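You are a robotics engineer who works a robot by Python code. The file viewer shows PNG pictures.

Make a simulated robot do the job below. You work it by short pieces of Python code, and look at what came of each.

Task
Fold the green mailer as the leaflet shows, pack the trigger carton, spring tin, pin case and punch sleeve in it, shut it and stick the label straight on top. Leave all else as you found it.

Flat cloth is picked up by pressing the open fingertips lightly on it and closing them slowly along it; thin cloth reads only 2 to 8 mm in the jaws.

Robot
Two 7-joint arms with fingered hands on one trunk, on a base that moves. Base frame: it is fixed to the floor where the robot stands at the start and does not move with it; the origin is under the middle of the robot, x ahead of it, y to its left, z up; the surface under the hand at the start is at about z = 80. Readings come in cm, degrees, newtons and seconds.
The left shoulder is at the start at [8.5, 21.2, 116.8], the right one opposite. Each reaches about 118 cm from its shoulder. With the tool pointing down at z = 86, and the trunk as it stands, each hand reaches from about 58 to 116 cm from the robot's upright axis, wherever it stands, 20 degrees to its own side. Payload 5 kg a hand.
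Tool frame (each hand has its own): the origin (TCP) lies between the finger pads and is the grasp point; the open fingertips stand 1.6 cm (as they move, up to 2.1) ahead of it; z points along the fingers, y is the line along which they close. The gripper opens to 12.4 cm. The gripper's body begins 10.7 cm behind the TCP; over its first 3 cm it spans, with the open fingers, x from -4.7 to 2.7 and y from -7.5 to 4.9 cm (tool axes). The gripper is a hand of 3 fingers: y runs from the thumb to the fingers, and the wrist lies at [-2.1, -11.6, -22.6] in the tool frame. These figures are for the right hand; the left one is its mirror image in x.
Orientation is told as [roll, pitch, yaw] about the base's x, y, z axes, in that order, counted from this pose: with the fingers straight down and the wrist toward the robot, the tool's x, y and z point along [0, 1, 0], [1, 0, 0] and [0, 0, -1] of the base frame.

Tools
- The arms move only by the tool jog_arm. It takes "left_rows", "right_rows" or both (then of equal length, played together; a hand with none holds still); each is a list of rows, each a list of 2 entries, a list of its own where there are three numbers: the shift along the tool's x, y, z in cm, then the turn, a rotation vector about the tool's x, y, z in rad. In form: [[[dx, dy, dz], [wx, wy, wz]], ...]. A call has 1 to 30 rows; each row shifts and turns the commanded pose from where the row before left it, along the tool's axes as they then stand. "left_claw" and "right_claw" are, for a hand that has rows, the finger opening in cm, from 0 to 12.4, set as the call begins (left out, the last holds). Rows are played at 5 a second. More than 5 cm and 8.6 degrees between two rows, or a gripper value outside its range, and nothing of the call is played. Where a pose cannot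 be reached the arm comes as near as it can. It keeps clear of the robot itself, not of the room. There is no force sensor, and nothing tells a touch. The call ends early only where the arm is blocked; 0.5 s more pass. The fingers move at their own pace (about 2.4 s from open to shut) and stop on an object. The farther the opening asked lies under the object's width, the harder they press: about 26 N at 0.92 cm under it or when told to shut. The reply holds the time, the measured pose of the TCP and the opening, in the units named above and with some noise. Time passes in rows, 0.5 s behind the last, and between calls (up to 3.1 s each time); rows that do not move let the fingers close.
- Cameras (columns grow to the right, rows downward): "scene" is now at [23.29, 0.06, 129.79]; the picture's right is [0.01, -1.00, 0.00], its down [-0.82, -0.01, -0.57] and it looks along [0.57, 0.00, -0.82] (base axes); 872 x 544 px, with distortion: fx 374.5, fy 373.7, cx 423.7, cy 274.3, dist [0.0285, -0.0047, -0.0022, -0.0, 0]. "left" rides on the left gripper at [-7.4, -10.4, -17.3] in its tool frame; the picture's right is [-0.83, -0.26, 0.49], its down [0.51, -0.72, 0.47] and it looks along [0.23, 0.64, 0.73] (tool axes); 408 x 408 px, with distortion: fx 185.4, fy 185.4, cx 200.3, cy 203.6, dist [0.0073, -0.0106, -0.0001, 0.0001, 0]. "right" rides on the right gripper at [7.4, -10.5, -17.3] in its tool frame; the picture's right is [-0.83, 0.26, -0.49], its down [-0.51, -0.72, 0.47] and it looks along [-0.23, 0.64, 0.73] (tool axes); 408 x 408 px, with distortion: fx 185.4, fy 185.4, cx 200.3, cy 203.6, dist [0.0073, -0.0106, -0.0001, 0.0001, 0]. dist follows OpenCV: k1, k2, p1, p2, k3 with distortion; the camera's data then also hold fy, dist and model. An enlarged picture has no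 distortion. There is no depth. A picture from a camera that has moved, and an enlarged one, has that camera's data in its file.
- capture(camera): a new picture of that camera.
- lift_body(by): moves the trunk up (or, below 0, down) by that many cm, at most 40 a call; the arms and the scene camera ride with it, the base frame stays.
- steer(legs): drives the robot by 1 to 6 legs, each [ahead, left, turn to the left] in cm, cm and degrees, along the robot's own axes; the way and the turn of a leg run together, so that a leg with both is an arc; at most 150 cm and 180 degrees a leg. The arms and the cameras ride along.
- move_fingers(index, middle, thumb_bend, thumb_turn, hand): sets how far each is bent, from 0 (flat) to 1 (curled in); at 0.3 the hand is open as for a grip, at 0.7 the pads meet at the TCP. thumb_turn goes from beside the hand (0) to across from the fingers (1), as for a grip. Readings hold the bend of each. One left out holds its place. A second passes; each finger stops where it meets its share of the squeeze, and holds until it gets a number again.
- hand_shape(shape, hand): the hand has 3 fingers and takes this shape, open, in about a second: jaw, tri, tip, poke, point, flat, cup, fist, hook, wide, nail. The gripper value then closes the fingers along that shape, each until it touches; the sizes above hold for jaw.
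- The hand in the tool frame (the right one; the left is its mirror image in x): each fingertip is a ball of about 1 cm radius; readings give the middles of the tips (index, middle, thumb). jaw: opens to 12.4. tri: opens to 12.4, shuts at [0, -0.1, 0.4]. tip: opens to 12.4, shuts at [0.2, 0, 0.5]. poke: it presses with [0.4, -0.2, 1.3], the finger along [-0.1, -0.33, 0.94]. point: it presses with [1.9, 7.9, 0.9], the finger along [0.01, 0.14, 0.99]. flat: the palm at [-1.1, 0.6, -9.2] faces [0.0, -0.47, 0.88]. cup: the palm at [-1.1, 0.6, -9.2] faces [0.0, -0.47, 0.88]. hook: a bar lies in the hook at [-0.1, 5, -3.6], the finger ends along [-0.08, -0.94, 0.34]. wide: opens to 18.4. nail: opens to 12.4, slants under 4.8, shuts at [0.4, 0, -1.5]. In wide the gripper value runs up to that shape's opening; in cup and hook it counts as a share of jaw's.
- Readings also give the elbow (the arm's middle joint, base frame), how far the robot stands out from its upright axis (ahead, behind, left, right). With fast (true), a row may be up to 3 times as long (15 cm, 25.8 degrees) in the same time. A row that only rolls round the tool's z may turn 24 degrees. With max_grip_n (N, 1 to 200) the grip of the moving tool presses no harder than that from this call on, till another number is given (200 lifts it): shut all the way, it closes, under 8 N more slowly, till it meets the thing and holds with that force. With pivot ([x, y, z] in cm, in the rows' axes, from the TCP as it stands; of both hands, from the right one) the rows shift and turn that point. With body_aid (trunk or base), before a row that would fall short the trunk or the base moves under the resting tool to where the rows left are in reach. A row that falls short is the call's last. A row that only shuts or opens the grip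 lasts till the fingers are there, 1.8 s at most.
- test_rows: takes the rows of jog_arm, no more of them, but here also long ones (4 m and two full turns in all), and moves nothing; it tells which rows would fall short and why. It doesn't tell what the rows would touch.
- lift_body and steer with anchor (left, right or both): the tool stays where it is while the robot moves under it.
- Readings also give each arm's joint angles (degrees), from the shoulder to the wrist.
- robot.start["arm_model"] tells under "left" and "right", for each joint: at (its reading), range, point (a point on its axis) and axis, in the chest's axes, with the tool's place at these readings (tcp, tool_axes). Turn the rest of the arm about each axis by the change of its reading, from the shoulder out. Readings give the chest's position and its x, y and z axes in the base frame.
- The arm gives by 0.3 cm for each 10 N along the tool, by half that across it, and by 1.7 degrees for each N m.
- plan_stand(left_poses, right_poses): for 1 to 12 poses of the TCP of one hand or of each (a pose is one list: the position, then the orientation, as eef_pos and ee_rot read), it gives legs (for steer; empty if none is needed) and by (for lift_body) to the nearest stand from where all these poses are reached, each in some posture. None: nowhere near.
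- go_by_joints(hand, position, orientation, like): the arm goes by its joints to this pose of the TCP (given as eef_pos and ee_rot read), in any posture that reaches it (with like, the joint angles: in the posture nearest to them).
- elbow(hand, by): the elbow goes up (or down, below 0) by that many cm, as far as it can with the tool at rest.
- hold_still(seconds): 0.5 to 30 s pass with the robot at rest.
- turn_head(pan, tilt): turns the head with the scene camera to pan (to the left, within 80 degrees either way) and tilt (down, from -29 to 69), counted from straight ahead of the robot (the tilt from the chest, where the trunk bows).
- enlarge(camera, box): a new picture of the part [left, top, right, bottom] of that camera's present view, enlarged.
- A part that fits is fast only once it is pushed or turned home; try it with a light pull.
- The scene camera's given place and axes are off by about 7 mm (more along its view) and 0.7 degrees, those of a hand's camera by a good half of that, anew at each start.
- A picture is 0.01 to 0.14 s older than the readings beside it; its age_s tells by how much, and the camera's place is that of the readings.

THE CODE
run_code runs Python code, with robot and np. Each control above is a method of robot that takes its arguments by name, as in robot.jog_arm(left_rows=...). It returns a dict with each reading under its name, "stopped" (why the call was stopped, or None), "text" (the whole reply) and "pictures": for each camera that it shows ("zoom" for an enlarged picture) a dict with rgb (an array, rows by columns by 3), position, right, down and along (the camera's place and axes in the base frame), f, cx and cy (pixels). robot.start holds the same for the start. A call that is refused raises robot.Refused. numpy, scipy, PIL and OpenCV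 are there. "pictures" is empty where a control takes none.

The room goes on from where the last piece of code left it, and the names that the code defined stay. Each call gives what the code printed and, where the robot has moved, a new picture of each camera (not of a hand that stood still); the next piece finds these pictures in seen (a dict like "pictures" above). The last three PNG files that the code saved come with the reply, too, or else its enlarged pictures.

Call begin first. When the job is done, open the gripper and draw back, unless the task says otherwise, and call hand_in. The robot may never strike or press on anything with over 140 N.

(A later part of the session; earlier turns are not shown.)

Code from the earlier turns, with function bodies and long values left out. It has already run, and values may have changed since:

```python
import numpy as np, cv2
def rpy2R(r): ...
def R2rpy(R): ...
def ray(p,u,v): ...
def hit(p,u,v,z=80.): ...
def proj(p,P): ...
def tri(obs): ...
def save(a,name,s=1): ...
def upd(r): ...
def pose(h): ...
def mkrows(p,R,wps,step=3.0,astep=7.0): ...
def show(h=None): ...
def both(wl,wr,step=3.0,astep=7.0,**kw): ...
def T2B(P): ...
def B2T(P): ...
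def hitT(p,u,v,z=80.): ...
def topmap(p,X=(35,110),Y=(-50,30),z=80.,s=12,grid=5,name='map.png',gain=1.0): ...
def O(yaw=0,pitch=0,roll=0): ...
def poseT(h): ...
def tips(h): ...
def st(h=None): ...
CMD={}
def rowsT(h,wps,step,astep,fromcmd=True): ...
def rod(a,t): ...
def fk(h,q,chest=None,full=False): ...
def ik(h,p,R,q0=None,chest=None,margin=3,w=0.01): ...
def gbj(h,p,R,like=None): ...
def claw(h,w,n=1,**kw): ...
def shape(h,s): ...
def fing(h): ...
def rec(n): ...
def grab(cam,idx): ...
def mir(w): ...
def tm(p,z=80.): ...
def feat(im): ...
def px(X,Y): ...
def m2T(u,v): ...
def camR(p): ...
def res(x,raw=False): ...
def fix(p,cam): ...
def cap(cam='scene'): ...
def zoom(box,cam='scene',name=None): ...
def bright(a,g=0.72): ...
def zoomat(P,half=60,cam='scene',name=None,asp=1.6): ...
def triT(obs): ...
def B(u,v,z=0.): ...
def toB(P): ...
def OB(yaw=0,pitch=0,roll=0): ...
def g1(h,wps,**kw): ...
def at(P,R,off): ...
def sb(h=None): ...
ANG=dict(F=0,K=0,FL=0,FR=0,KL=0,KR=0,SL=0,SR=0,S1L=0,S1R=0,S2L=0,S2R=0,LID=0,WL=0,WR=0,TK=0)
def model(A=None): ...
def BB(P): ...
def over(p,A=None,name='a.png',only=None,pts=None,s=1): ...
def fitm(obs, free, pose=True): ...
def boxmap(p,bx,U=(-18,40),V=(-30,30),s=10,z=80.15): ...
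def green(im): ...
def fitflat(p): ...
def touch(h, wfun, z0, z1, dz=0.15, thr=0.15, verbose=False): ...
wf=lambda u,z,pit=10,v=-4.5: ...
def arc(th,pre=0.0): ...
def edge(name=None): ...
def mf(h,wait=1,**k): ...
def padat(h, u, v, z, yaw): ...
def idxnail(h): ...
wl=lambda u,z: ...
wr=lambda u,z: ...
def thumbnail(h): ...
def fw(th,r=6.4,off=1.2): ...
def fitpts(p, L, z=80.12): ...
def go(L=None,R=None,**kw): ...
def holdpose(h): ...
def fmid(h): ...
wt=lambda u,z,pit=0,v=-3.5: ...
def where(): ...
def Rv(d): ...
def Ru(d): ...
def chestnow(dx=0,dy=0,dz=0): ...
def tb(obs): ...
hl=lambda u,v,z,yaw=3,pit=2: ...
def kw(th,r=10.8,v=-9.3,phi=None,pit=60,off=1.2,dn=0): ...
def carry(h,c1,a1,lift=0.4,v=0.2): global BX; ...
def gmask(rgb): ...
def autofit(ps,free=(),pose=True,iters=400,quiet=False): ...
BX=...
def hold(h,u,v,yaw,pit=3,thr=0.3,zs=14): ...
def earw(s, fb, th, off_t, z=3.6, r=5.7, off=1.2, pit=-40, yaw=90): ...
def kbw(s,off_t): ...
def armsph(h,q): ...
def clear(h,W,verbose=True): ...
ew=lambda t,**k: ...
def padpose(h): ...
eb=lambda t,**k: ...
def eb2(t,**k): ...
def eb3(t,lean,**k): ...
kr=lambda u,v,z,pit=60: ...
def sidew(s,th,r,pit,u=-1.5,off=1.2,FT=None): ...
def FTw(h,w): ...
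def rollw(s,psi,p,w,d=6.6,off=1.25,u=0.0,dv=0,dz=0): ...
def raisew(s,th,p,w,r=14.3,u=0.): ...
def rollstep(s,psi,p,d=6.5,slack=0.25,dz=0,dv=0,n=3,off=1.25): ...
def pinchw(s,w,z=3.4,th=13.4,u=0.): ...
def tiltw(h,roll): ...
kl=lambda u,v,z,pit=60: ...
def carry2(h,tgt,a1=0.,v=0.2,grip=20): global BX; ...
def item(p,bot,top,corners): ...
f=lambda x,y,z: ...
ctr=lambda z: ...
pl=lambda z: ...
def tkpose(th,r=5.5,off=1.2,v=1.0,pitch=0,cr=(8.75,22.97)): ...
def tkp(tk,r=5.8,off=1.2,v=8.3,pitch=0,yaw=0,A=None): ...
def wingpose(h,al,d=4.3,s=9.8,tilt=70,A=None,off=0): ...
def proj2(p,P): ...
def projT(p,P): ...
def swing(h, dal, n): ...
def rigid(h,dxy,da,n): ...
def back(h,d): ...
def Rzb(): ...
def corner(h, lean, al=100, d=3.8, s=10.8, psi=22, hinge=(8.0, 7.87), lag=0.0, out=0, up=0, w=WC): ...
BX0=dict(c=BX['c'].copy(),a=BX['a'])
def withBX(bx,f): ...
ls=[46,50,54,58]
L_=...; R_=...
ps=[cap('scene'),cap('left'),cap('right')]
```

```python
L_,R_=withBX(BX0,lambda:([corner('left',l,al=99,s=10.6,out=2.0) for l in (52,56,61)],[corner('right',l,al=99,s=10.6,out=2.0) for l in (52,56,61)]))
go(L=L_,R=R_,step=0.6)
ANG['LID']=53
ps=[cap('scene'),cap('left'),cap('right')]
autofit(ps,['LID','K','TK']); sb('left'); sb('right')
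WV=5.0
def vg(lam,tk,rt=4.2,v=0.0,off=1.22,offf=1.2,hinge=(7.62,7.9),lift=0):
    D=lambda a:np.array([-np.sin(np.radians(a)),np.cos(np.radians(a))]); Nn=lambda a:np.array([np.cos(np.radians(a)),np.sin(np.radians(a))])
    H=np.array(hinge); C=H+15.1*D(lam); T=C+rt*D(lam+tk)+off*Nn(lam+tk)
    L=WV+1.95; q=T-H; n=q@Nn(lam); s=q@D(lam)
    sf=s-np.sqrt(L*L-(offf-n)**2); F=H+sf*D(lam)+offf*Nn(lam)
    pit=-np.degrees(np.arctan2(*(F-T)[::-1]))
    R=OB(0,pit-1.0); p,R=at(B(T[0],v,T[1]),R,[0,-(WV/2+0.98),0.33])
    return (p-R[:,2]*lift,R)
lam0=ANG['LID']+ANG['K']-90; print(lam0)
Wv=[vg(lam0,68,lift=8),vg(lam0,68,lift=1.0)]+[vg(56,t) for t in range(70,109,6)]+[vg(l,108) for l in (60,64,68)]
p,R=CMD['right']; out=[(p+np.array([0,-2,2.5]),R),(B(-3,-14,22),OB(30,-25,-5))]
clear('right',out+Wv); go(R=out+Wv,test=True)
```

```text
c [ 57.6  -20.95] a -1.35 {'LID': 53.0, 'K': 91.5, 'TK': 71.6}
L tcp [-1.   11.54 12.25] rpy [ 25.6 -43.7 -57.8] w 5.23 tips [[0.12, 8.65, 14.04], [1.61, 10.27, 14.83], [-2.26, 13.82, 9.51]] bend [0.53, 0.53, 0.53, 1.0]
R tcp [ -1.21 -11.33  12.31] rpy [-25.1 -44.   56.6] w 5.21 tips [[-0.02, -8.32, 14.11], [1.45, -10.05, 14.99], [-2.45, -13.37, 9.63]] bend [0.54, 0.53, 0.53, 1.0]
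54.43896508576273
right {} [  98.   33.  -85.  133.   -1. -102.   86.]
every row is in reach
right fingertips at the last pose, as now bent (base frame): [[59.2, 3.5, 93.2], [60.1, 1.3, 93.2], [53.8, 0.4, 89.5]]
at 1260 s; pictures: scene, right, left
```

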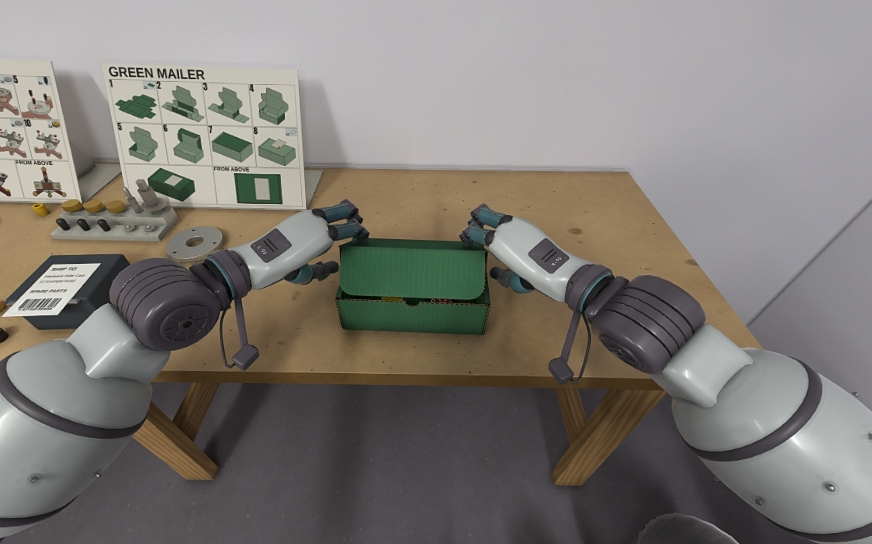

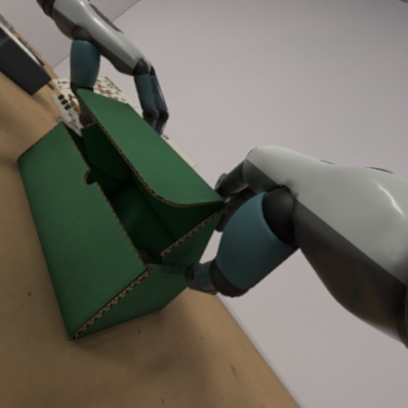

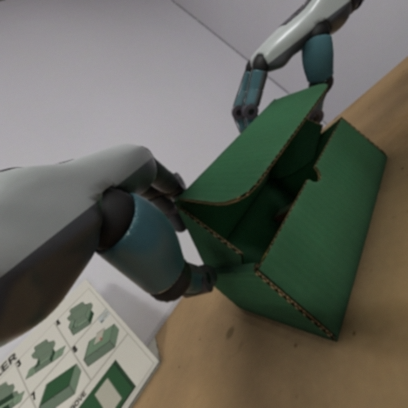

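```python
go(R=out[:1],step=1.0)
go(R=out[1:]+[vg(lam0,68,lift=8)],right_claw=WV)
ps=[cap('scene'),cap('left'),cap('right')]
autofit(ps,['LID','K','TK']); sb('left'); sb('right')
lam0=ANG['LID']+ANG['K']-90
go(R=[vg(lam0,68,lift=1.0,off=1.05,offf=1.0)],step=1.5)
ps=[cap('scene'),cap('left'),cap('right')]
autofit(ps,['LID','K','TK']); sb('right')
over(ps[1],ANG,'c.png',s=2); over(ps[2],ANG,'a.png',s=2)
```

```text
err right [-0.15 -0.26 -0.02] 0.3
c [ 57.59 -20.89] a -1.23 {'LID': 53.0, 'K': 92.0, 'TK': 69.9}
L tcp [-0.96 11.48 12.26] rpy [ 25.4 -43.6 -58. ] w 5.14 tips [[0.35, 8.53, 14.12], [1.65, 10.19, 14.83], [-2.22, 13.76, 9.53]] bend [0.53, 0.53, 0.53, 1.0]
R tcp [-6.31  0.22 24.18] rpy [ 0.1 -7.5 -0.4] w 5.04 tips [[-2.82, 1.06, 24.1], [-2.92, -1.34, 24.19], [-9.82, 0.28, 23.44]] bend [0.54, 0.54, 0.53, 1.0]
c [ 57.48 -20.83] a -1.42 {'LID': 52.3, 'K': 92.2, 'TK': 71.5}
R tcp [-5.32 -0.04 17.  ] rpy [-0.3 -6.5 -0.2] w 5.04 tips [[-1.84, 0.81, 16.85], [-1.93, -1.59, 16.96], [-8.85, 0.01, 16.32]] bend [0.54, 0.54, 0.53, 1.0]
at 1266 s; pictures: scene, right, c.png, a.png
```

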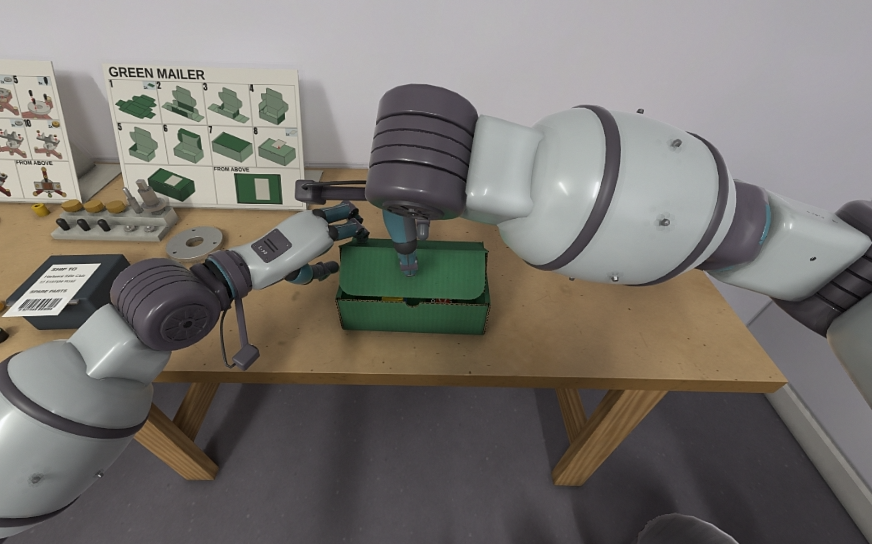

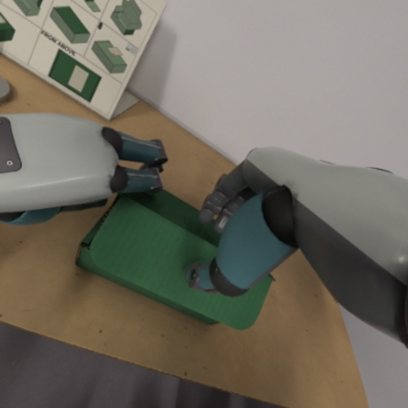

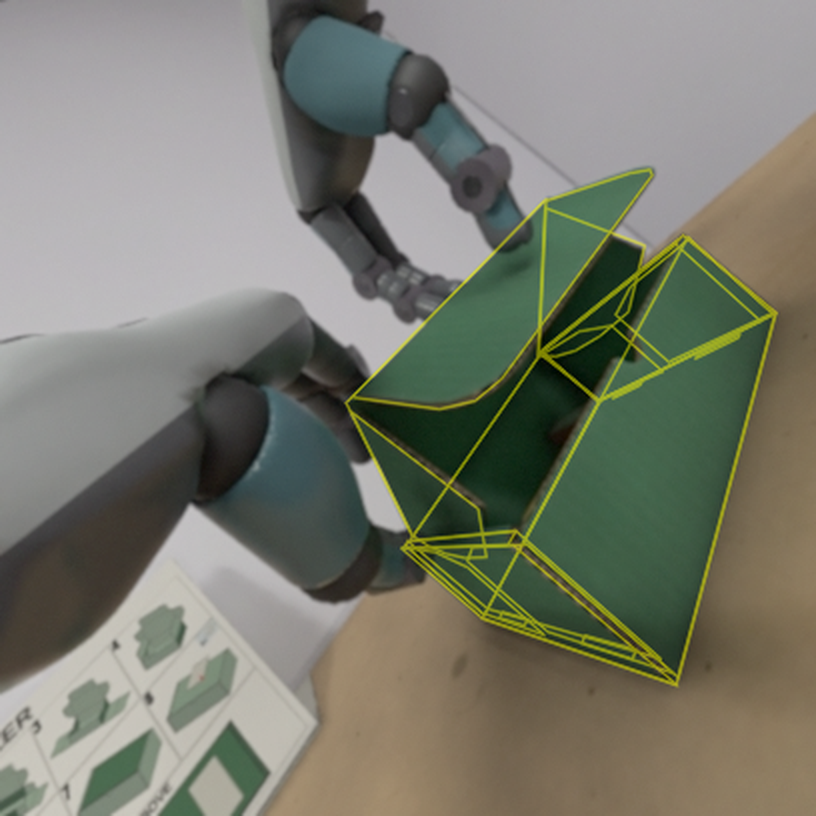

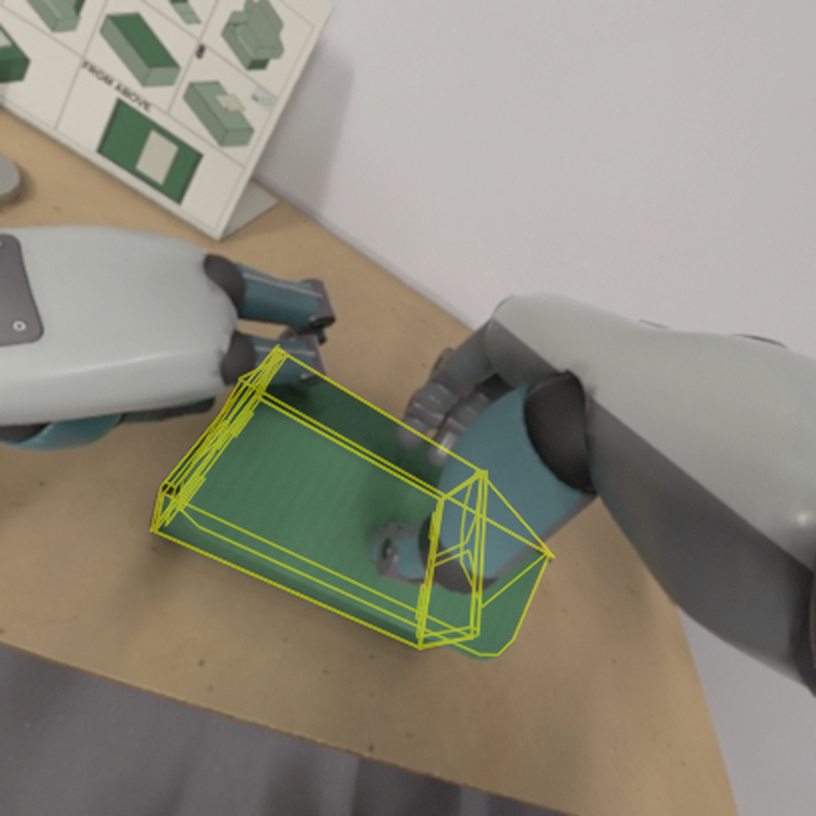

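```python
BX1=dict(c=BX['c'].copy(),a=BX['a'])
kw=dict(off=1.1,offf=1.05)
go(R=[vg(55,t,**kw) for t in (68,74,80,86,92)],step=0.5)
ANG['TK']=88
ps=[cap('scene'),cap('left'),cap('right')]
autofit(ps,['LID','K','TK']); sb('right')
over(ps[1],ANG,'c.png',s=2)
```

```text
err right [ 0.09 -0.28 -0.08] 0.4
c [ 57.59 -20.96] a -1.3 {'LID': 53.0, 'K': 92.7, 'TK': 88.0}
R tcp [-4.9   0.41 14.97] rpy [  0.1 -15.1  -0.3] w 5.08 tips [[-1.43, 1.27, 15.35], [-1.54, -1.13, 15.43], [-8.36, 0.43, 13.7]] bend [0.54, 0.54, 0.53, 1.0]
at 1267 s; pictures: scene, right, c.png
```

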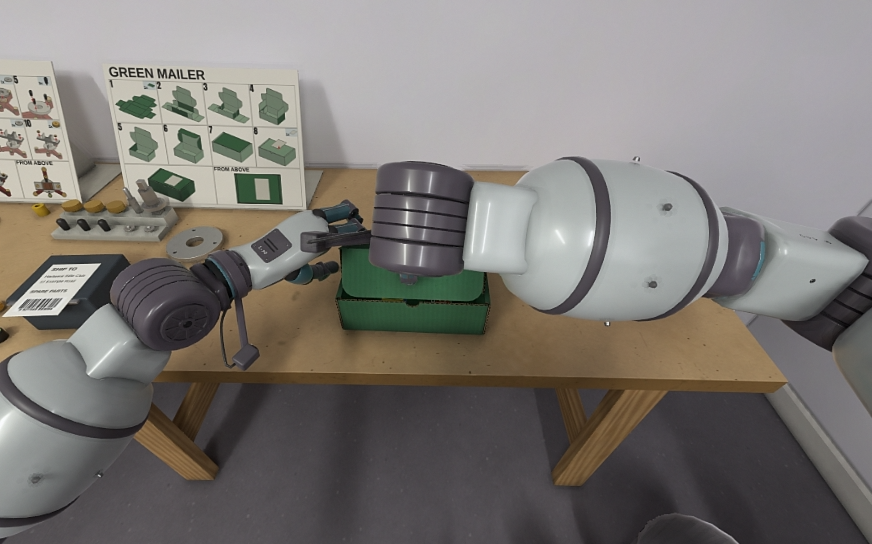

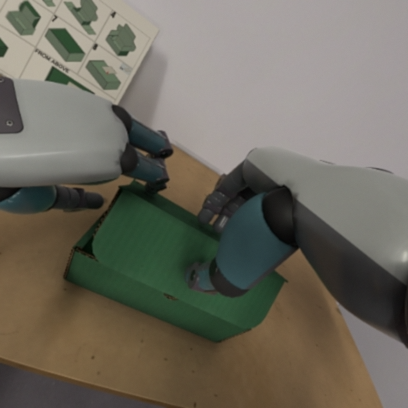

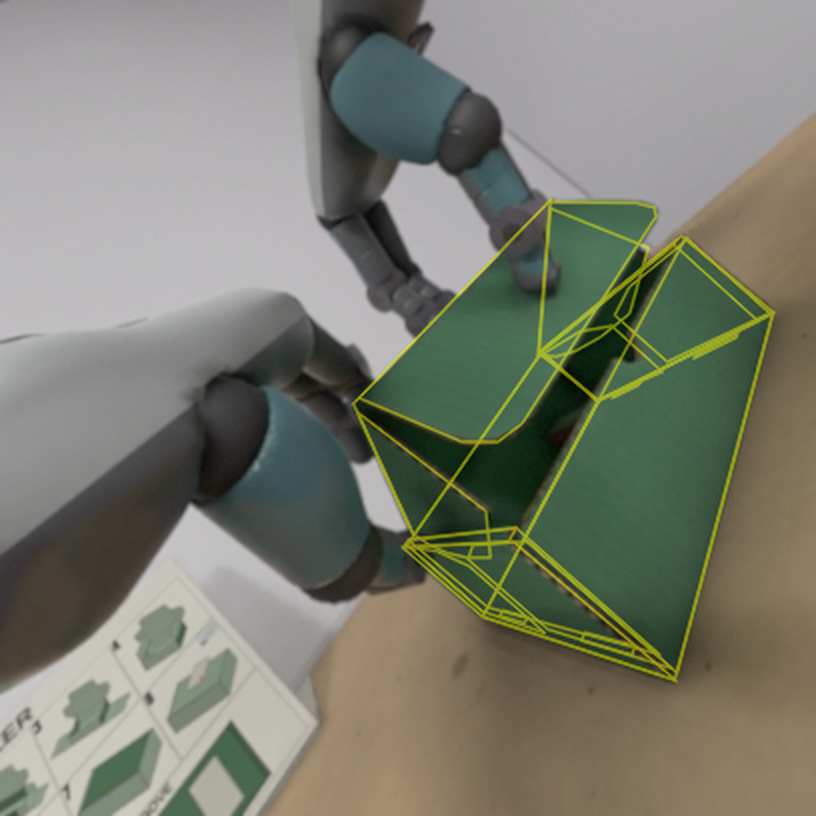

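```python
go(R=withBX(BX1,lambda:[vg(55.5,t,**kw) for t in (97,102,107,112)]),step=0.4)
ANG['TK']=106
ps=[cap('scene'),cap('left'),cap('right')]
autofit(ps,['LID','K','TK']); sb('right')
M=model(); print('tuck tip',M['TK'][1][3],'wall top',M['F'][1][1])
over(ps[1],ANG,'c.png',s=2)
zoomat(B(-7,6,9),70,'left','b.png')
```

```text
err right [-0.12 -0.22 -0.18] 0.5
c [ 59.26 -20.91] a 0.01 {'LID': 52.5, 'K': 96.0, 'TK': 95.4}
R tcp [-5.22  0.39 14.1 ] rpy [ -0.2 -16.5  -1.5] w 5.03 tips [[-1.75, 1.16, 14.56], [-1.91, -1.23, 14.65], [-8.63, 0.34, 12.84]] bend [0.54, 0.54, 0.54, 1.0]
tuck tip [-9.06  8.8   9.27] wall top [-8.07 11.87  7.8 ]
at 1269 s; pictures: scene, right, c.png, b.png
```

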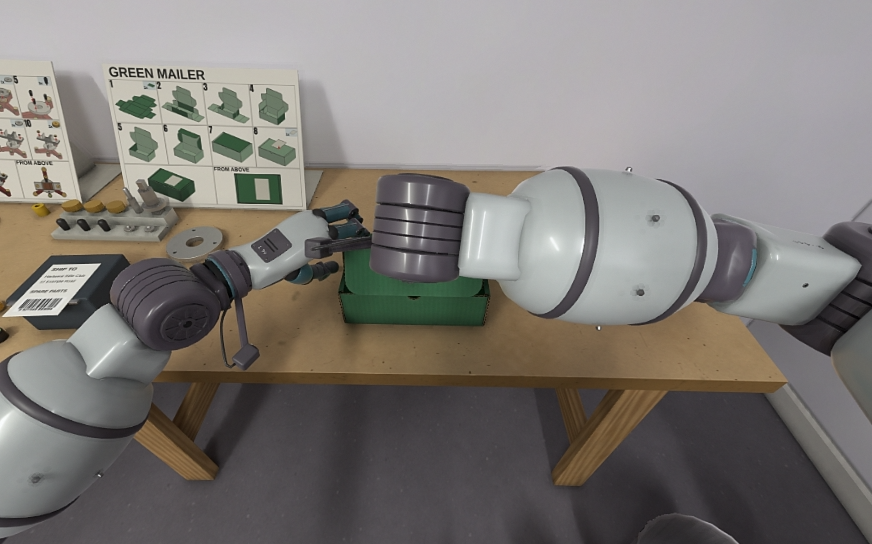

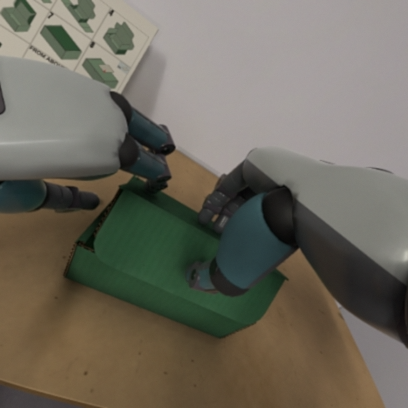

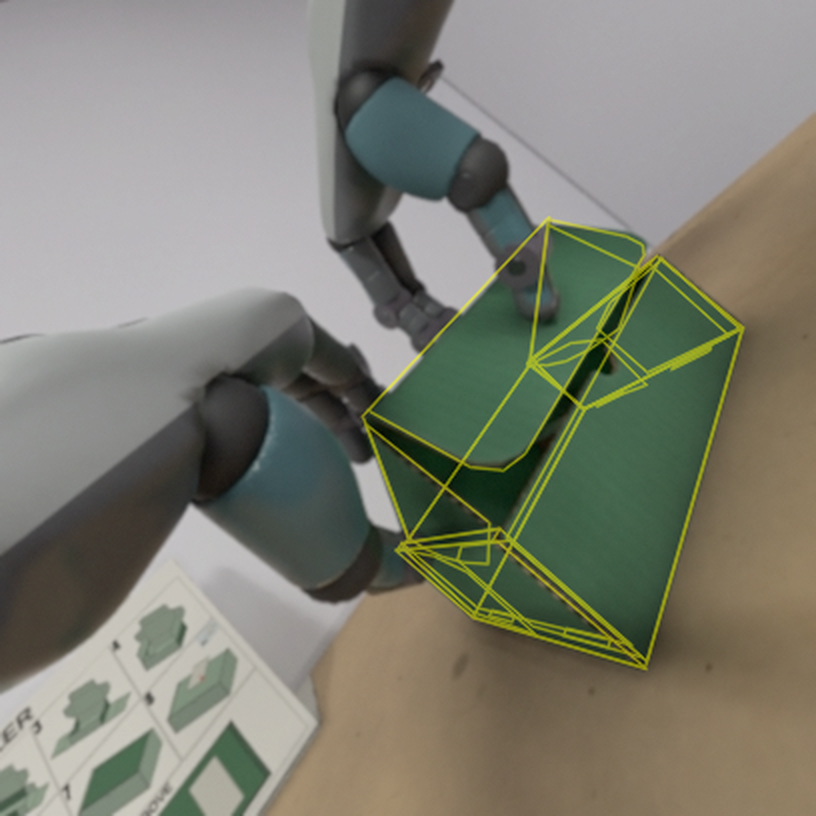

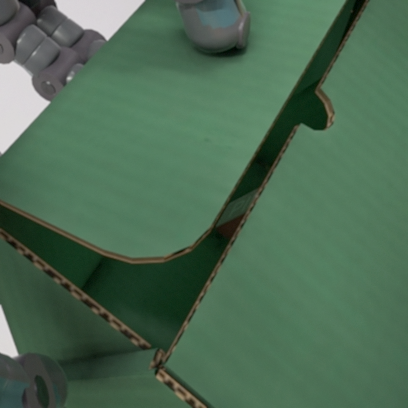

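```python
ANG['K']=92.5; ANG['LID']=56
autofit(ps,['LID','TK'])
Rb=Rv(-8)@OB(-85.2); ob=[-0.42,0,0.38]
p,R=CMD['left']
Wb=[(p+np.array([0,2.5,3.5]),R),(B(4,17,20),OB(-70,-15,0)),at(B(13,6,18),Rb,ob),at(B(12,0,12),Rb,ob),at(B(11,0,4.3),Rb,ob)]
clear('left',Wb); go(L=Wb,test=True)
go(L=Wb[:1],step=1.0); go(L=Wb[1:],left_claw=8)
ps=[cap('scene'),cap('left'),cap('right')]
autofit(ps,['LID','TK','K']); sb('left'); sb('right')
over(ps[1],ANG,'c.png',s=2); over(ps[2],ANG,'a.png',s=2)
```

```text
c [ 59.23 -20.91] a -0.0 {'LID': 56.8, 'TK': 88.8}
left {} [ 93.  17. -45.  65.  82. -89. -48.]
every row is in reach
left fingertips at the last pose, as now bent (base frame): [[74.1, 4.8, 84.1], [76.2, 6.0, 83.8], [71.5, 11.7, 84.3]]
c [ 59.52 -20.82] a -0.5 {'LID': 59.6, 'TK': 87.9, 'K': 90.9}
L tcp [11.18  0.06  4.47] rpy [ -8.    0.8 -85. ] w 7.73 tips [[10.62, -4.92, 4.0], [13.03, -4.76, 3.71], [10.64, 5.08, 4.1]] bend [0.45, 0.44, 0.45, 0.99]
R tcp [-5.49  0.23 14.08] rpy [ -0.1 -16.5  -1. ] w 5.06 tips [[-2.03, 1.03, 14.54], [-2.17, -1.36, 14.63], [-8.83, 0.34, 12.76]] bend [0.54, 0.54, 0.53, 1.0]
at 1275 s; pictures: scene, left, c.png, a.png
```

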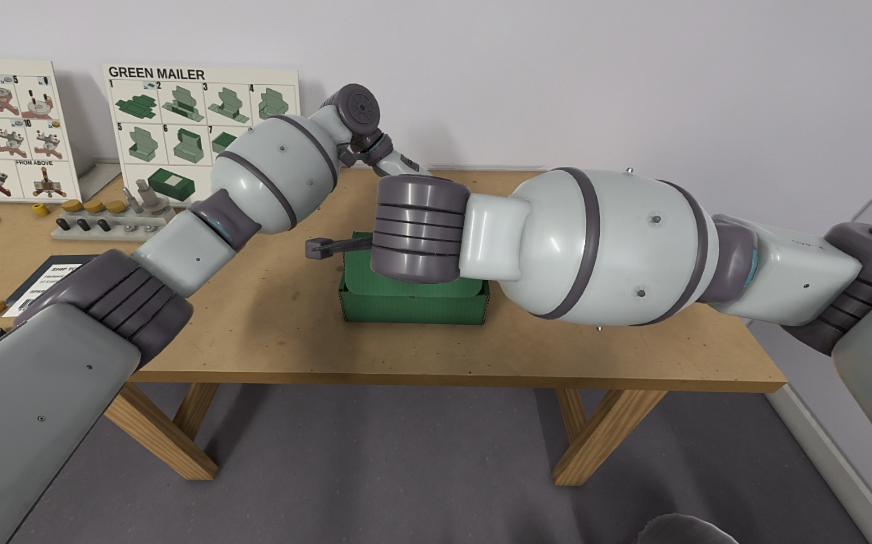

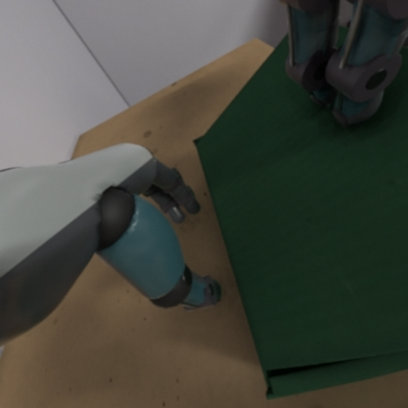

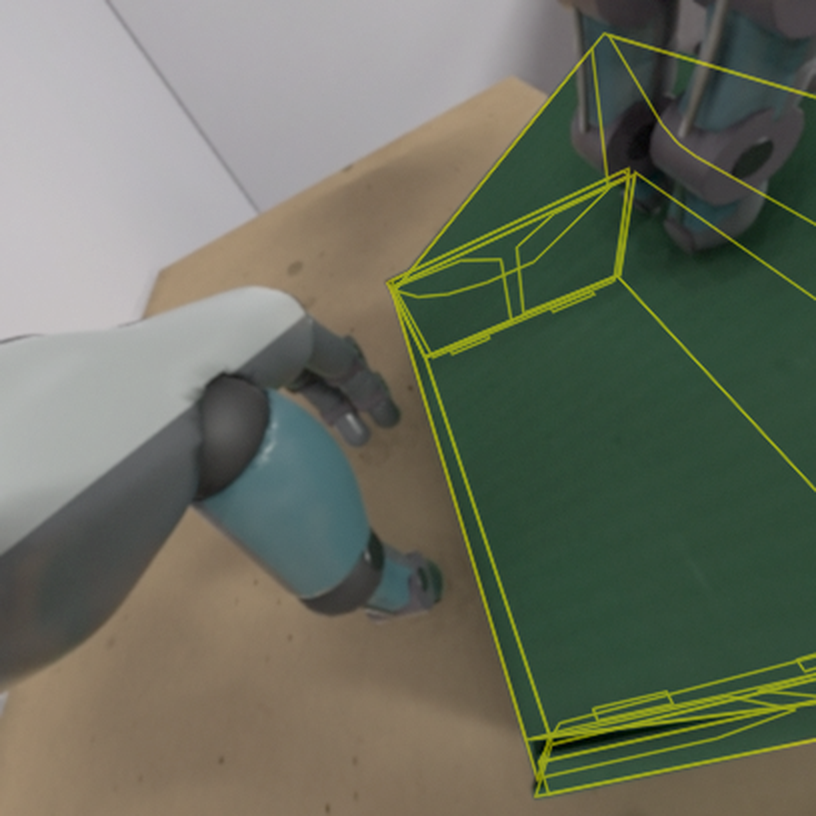

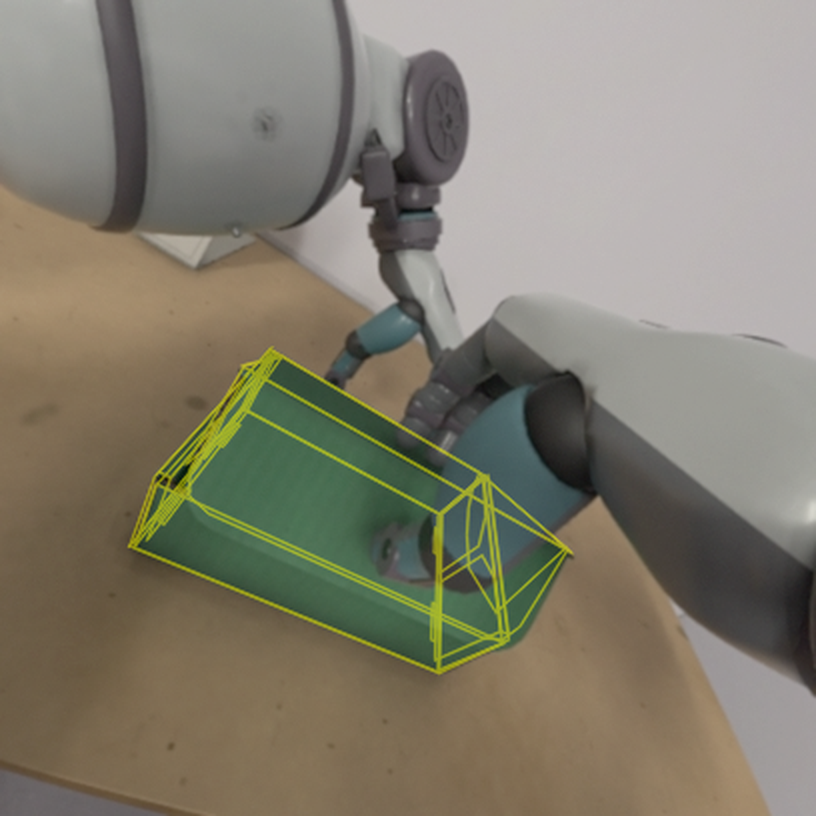

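```python
BX1=dict(c=BX['c'].copy(),a=BX['a'])
Rb=Rv(-8)@OB(-85.2)
go(L=[at(B(8.95,0,4.3),Rb,ob)],step=0.5); sb('left')
go(R=[vg(59,86,**kw),vg(57.5,90,**kw)]+[vg(57,t,**kw) for t in (96,101,106,110,113)],step=0.4)
ANG['TK']=108; ANG['LID']=56
ps=[cap('scene'),cap('left'),cap('right')]
autofit(ps,['LID','K','TK']); sb('right'); sb('left')
M=model(); print('tuck tip',M['TK'][1][3],'wall top',M['F'][1][1])
over(ps[2],ANG,'a.png',s=2)
zoomat(B(-7,6,9),60,'right','b.png')
zoomat(B(-7,0,9),100,'scene','c.png')
```

```text
err left [-0.27  0.04  0.22] 0.2
L tcp [ 9.68 -0.    4.4 ] rpy [ -7.9   0.8 -85.3] w 7.73 tips [[9.1, -4.98, 3.92], [11.5, -4.83, 3.64], [9.17, 5.02, 4.03]] bend [0.45, 0.44, 0.45, 0.99]
err right [ 0.02 -0.2  -0.27] 0.3
c [ 60.04 -20.99] a -0.76 {'LID': 57.5, 'K': 91.2, 'TK': 103.6}
R tcp [-4.2   0.35 13.85] rpy [  0.  -18.    0.2] w 4.97 tips [[-0.77, 1.23, 14.4], [-0.86, -1.17, 14.48], [-7.48, 0.33, 12.35]] bend [0.54, 0.54, 0.54, 1.0]
L tcp [9.14 0.23 4.48] rpy [ -7.9   1.  -85.1] w 7.86 tips [[8.7, -4.73, 4.01], [10.98, -4.59, 3.7], [8.77, 5.36, 4.22]] bend [0.44, 0.44, 0.45, 1.0]
tuck tip [-7.46  8.8   8.87] wall top [-8.07 11.87  7.8 ]
at 1278 s; pictures: scene, right, left, a.png, b.png, c.png
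```

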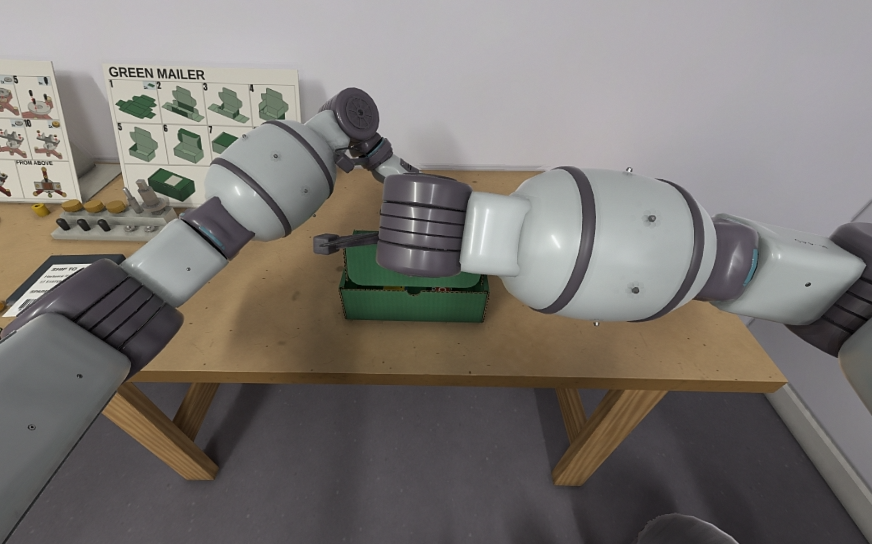

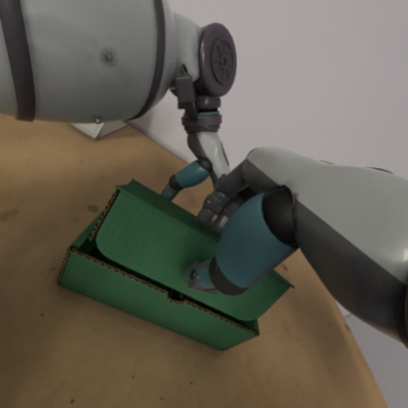

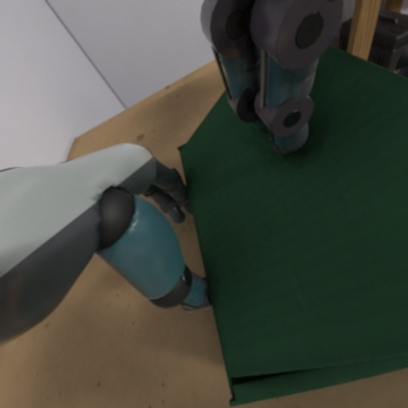

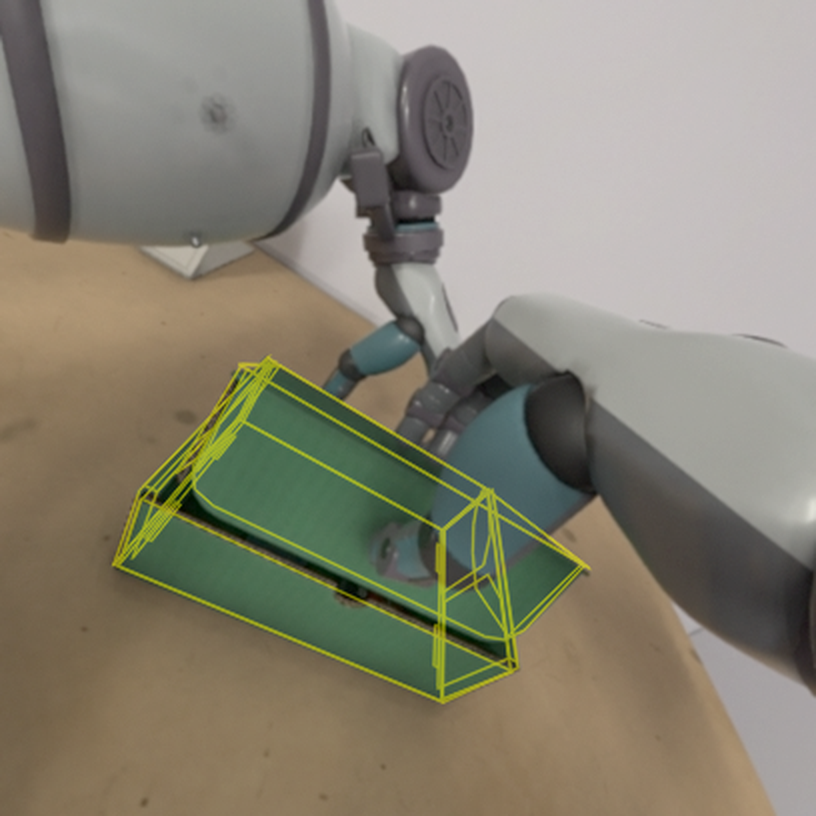

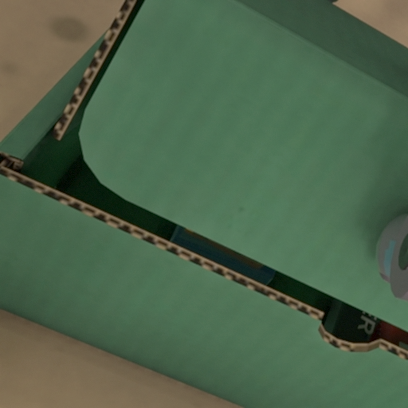

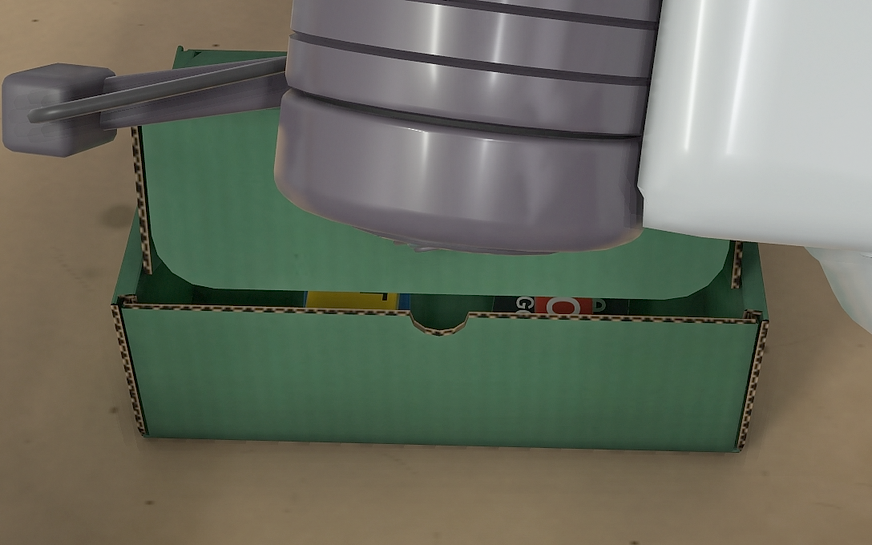

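```python
BX1=dict(c=BX['c'].copy(),a=BX['a'])
go(R=[vg(57.5,109,**kw),vg(58.5,111,**kw)]+[vg(l,111,**kw) for l in (60,62,64,66)],step=0.35)
ANG['TK']=108; ANG['LID']=65
ps=[cap('scene'),cap('left'),cap('right')]
autofit(ps,['LID','K']); sb('right'); sb('left')
zoomat(B(-7,6,9),60,'right','b.png')
zoomat(B(-7,0,9),100,'scene','c.png')
```

```text
err right [ 0.01 -0.35 -0.34] 0.7
c [ 60.13 -21.01] a -0.37 {'LID': 64.9, 'K': 91.5}
R tcp [-4.65  0.4  12.15] rpy [  0.2 -26.9  -0.4] w 5.04 tips [[-1.34, 1.24, 13.23], [-1.46, -1.16, 13.29], [-7.74, 0.48, 10.3]] bend [0.54, 0.54, 0.53, 1.0]
L tcp [9.08 0.21 4.51] rpy [ -7.8   0.9 -85.5] w 7.77 tips [[8.61, -4.57, 4.04], [10.87, -4.61, 3.77], [8.76, 4.96, 4.15]] bend [0.46, 0.45, 0.45, 1.0]
at 1280 s; pictures: scene, right, b.png, c.png
```

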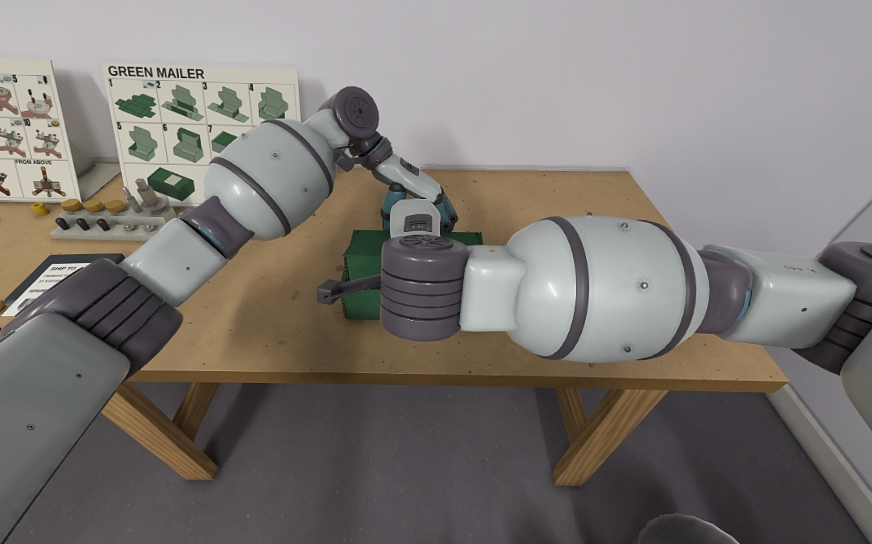

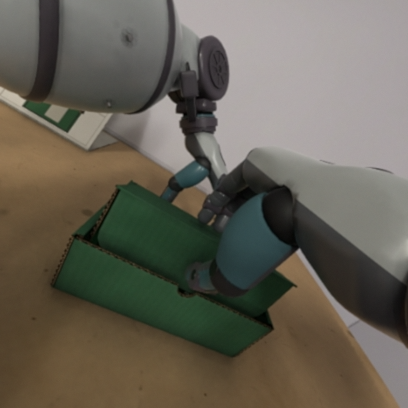

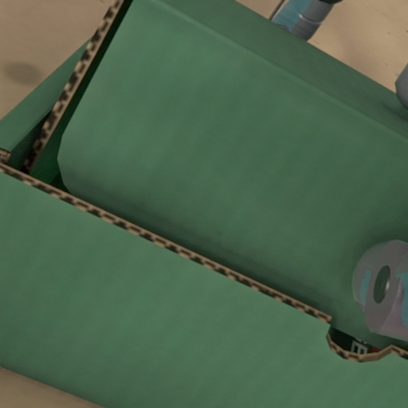

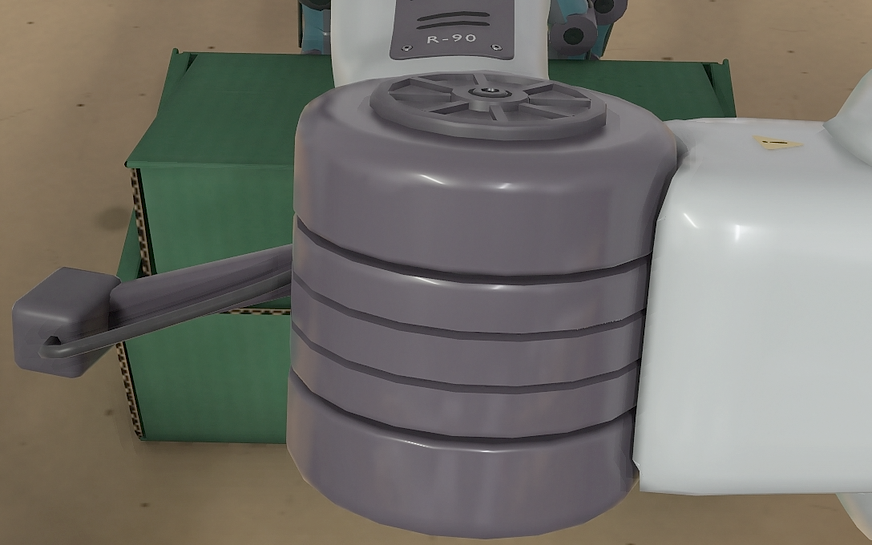

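```python
W=withBX(BX1,lambda:[vg(l,110,**kw) for l in (68,70.5)])
go(R=W,step=0.35); sb('right')
F5=FTw('right',5.0)
p,R=CMD['right']; Fc=toB(p+R@F5); Fc=np.ravel(Fc); print(Fc)
def onlid(lam,s,pit,off=1.1,v=0.0,hinge=(7.62,7.9)):
    t=np.radians(lam); return at(B(hinge[0]-s*np.sin(t)+off*np.cos(t),v,hinge[1]+s*np.cos(t)+off*np.sin(t)),OB(0,pit),F5)
q=Fc[[0,2]]-np.array([7.62,7.9]); t=np.radians(70.5); s0=-q[0]*np.sin(t)+q[1]*np.cos(t); print(s0, q[0]*np.cos(t)+q[1]*np.sin(t))
go(R=[onlid(71.5,s0,-24),onlid(73,s0,-16),onlid(75,s0,-8),onlid(78,s0,-2)],step=0.4,astep=3)
ANG['LID']=76; ANG['TK']=98
ps=[cap('scene'),cap('left'),cap('right')]
autofit(ps,['LID','K']); sb('right'); sb('left')
zoomat(B(-7,6,9),70,'right','b.png')
zoomat(B(-3,0,9),100,'scene','c.png')
```

```text
R tcp [-5.05  0.31 10.97] rpy [  0.1 -31.9  -0.6] w 5.06 tips [[-1.83, 1.15, 12.33], [-1.97, -1.25, 12.38], [-7.85, 0.34, 8.92]] bend [0.54, 0.54, 0.53, 1.0]
[-1.75 -0.32 12.31]
10.300415383439224 1.0309274358509972
err right [-0.14 -0.2  -0.27] 0.4
c [ 60.02 -20.96] a -0.6 {'LID': 74.4, 'K': 92.2}
R tcp [-5.52  0.49 11.76] rpy [-0.1 -2.1 -0.1] w 5.03 tips [[-2.06, 1.35, 11.34], [-2.08, -0.98, 11.52], [-9.15, 0.48, 11.35]] bend [0.54, 0.55, 0.53, 1.0]
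L tcp [9.13 0.16 4.47] rpy [ -7.9   1.  -85.4] w 7.92 tips [[8.6, -4.73, 4.03], [10.92, -4.65, 3.71], [8.68, 5.14, 4.16]] bend [0.45, 0.45, 0.44, 0.99]
at 1284 s; pictures: scene, right, b.png, c.png
```

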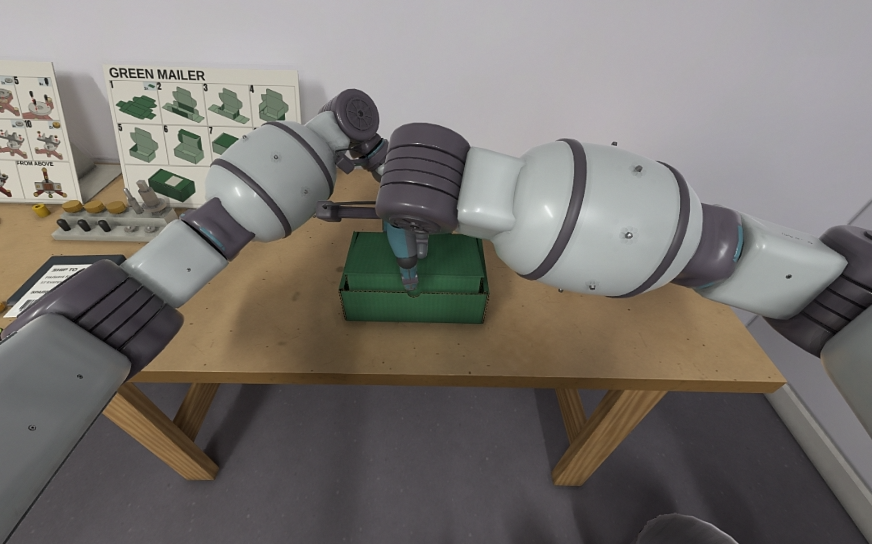

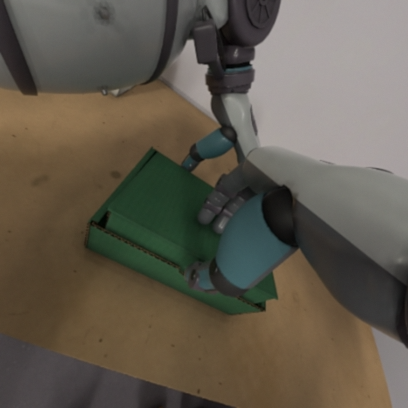

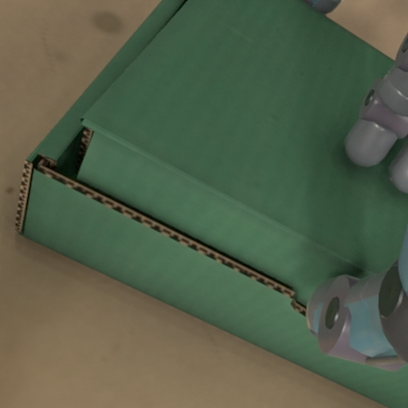

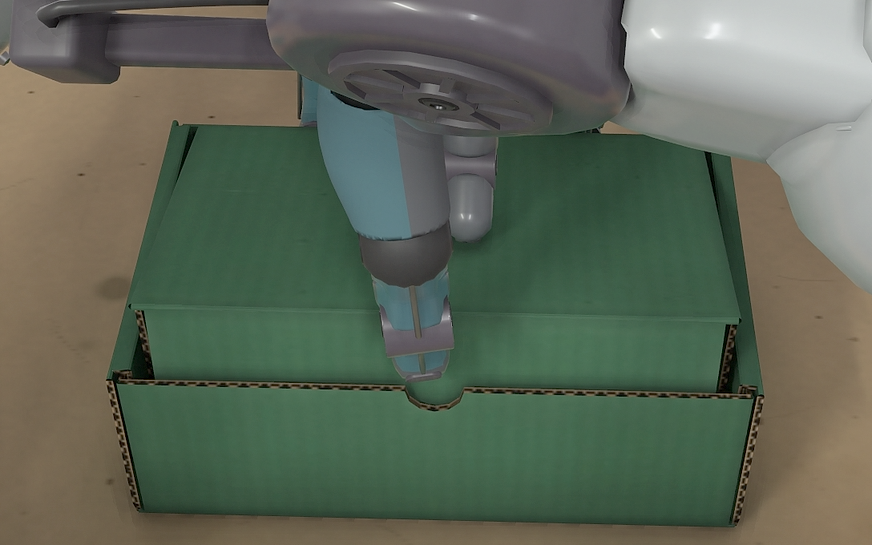

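```python
def lidstep(lam,s=10.3,pit=3):
    w=onlid(lam,s,pit); go(R=[w],step=0.4); go(R=[w])
    e=poseT('right')[0]-w[0]; print(lam,'lag',e.round(2),'tips',toB(tips('right')).round(2).tolist()[:2])
    return e
for lam in (81,84,87,89,90.5):
    e=lidstep(lam)
    if e[2]>0.55: break
zoomat(B(-5,6,8),70,'right','b.png')
zoomat(B(-3,0,7),100,'scene','c.png')
```

```text
err right [-0.07 -0.26 -0.15] 0.4
81 lag [0.04 0.12 0.13] tips [[-2.42, 1.32, 10.69], [-2.53, -1.07, 10.84]]
84 lag [-0.02  0.18  0.12] tips [[-2.59, 1.27, 10.1], [-2.59, -1.03, 10.14]]
87 lag [0.16 0.04 0.08] tips [[-2.47, 1.22, 9.61], [-2.51, -1.07, 9.64]]
89 lag [0.05 0.12 0.14] tips [[-2.62, 1.2, 9.42], [-2.74, -1.07, 9.39]]
90.5 lag [0.18 0.08 0.06] tips [[-2.49, 1.17, 9.02], [-2.63, -1.1, 9.05]]
at 1291 s; pictures: scene, right, b.png, c.png
```

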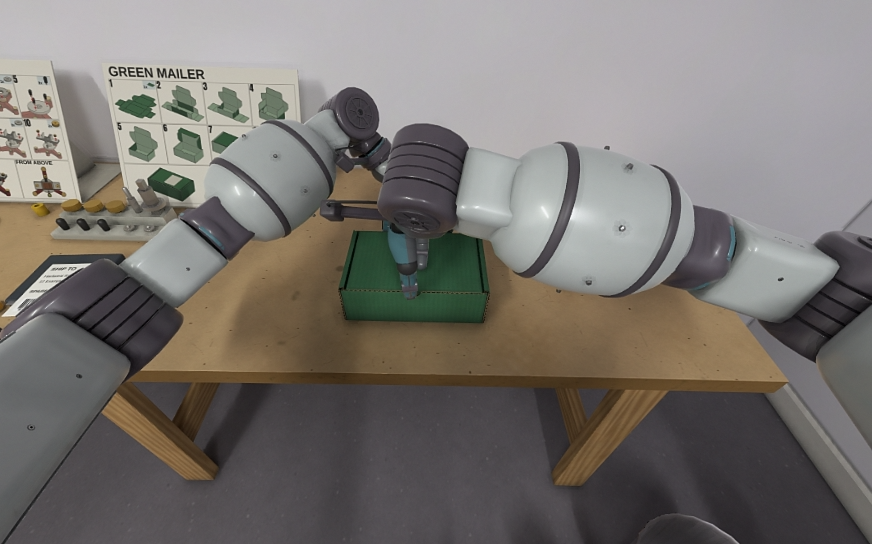

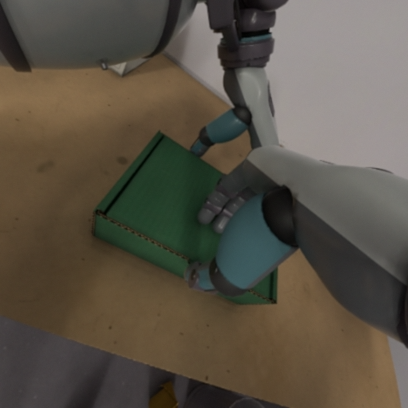

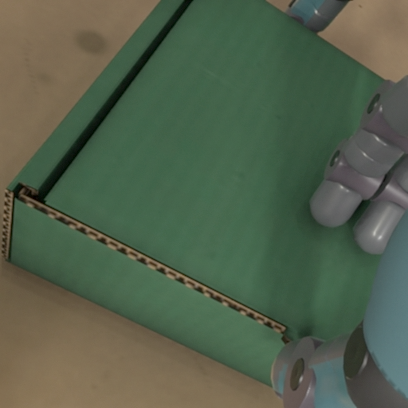

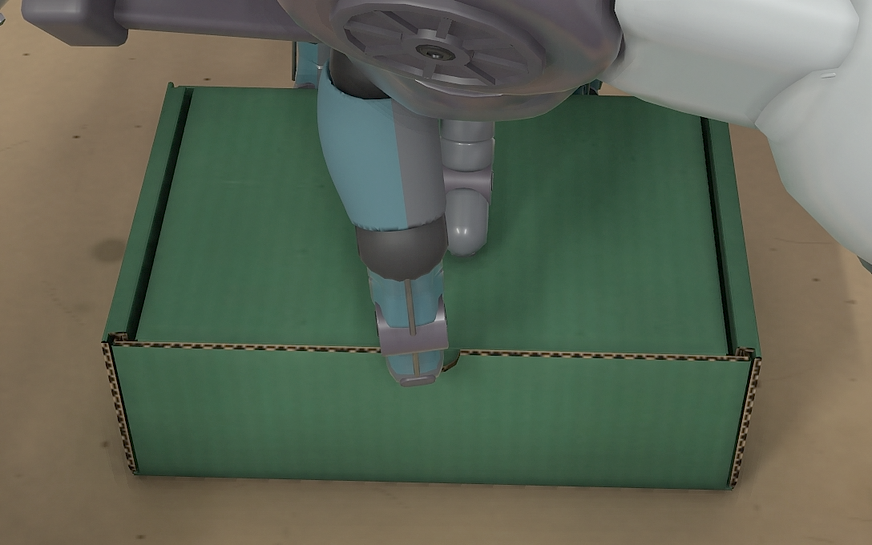

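```python
for lam in (92,93.2):
    e=lidstep(lam)
    if e[2]>0.3: break
upd(robot.hold_still(seconds=1))
go(R=[onlid(88,10.3,3),onlid(80,10.3,3)],step=0.4)
p,R=CMD['right']; go(R=[(p+np.array([0,0,6]),R),(B(-4,-20,22),OB(30,0,0))])
go(L=[at(B(11,0,4.3),Rb,ob),at(B(12,0,14),Rb,ob),(B(6,20,22),OB(-50))],step=2)
upd(robot.hold_still(seconds=5))
ANG['LID']=89; ANG['TK']=90
ps=[cap('scene'),cap('left'),cap('right')]
autofit(ps,['LID','K'])
zoomat(B(0,0,7),100,'scene','c.png')
```

```text
92 lag [0.09 0.1  0.25] tips [[-2.6, 1.19, 8.95], [-2.75, -1.09, 8.98]]
err right [-0.13 -0.1  -0.42] 0.9
err right [-0.13 -0.1  -0.42] 0.9
93.2 lag [0.13 0.1  0.42] tips [[-2.7, 1.28, 8.9], [-2.59, -1.08, 8.87]]
c [ 60.06 -20.91] a -0.2 {'LID': 91.2, 'K': 92.4}
at 1308 s; pictures: scene, right, left, c.png
```

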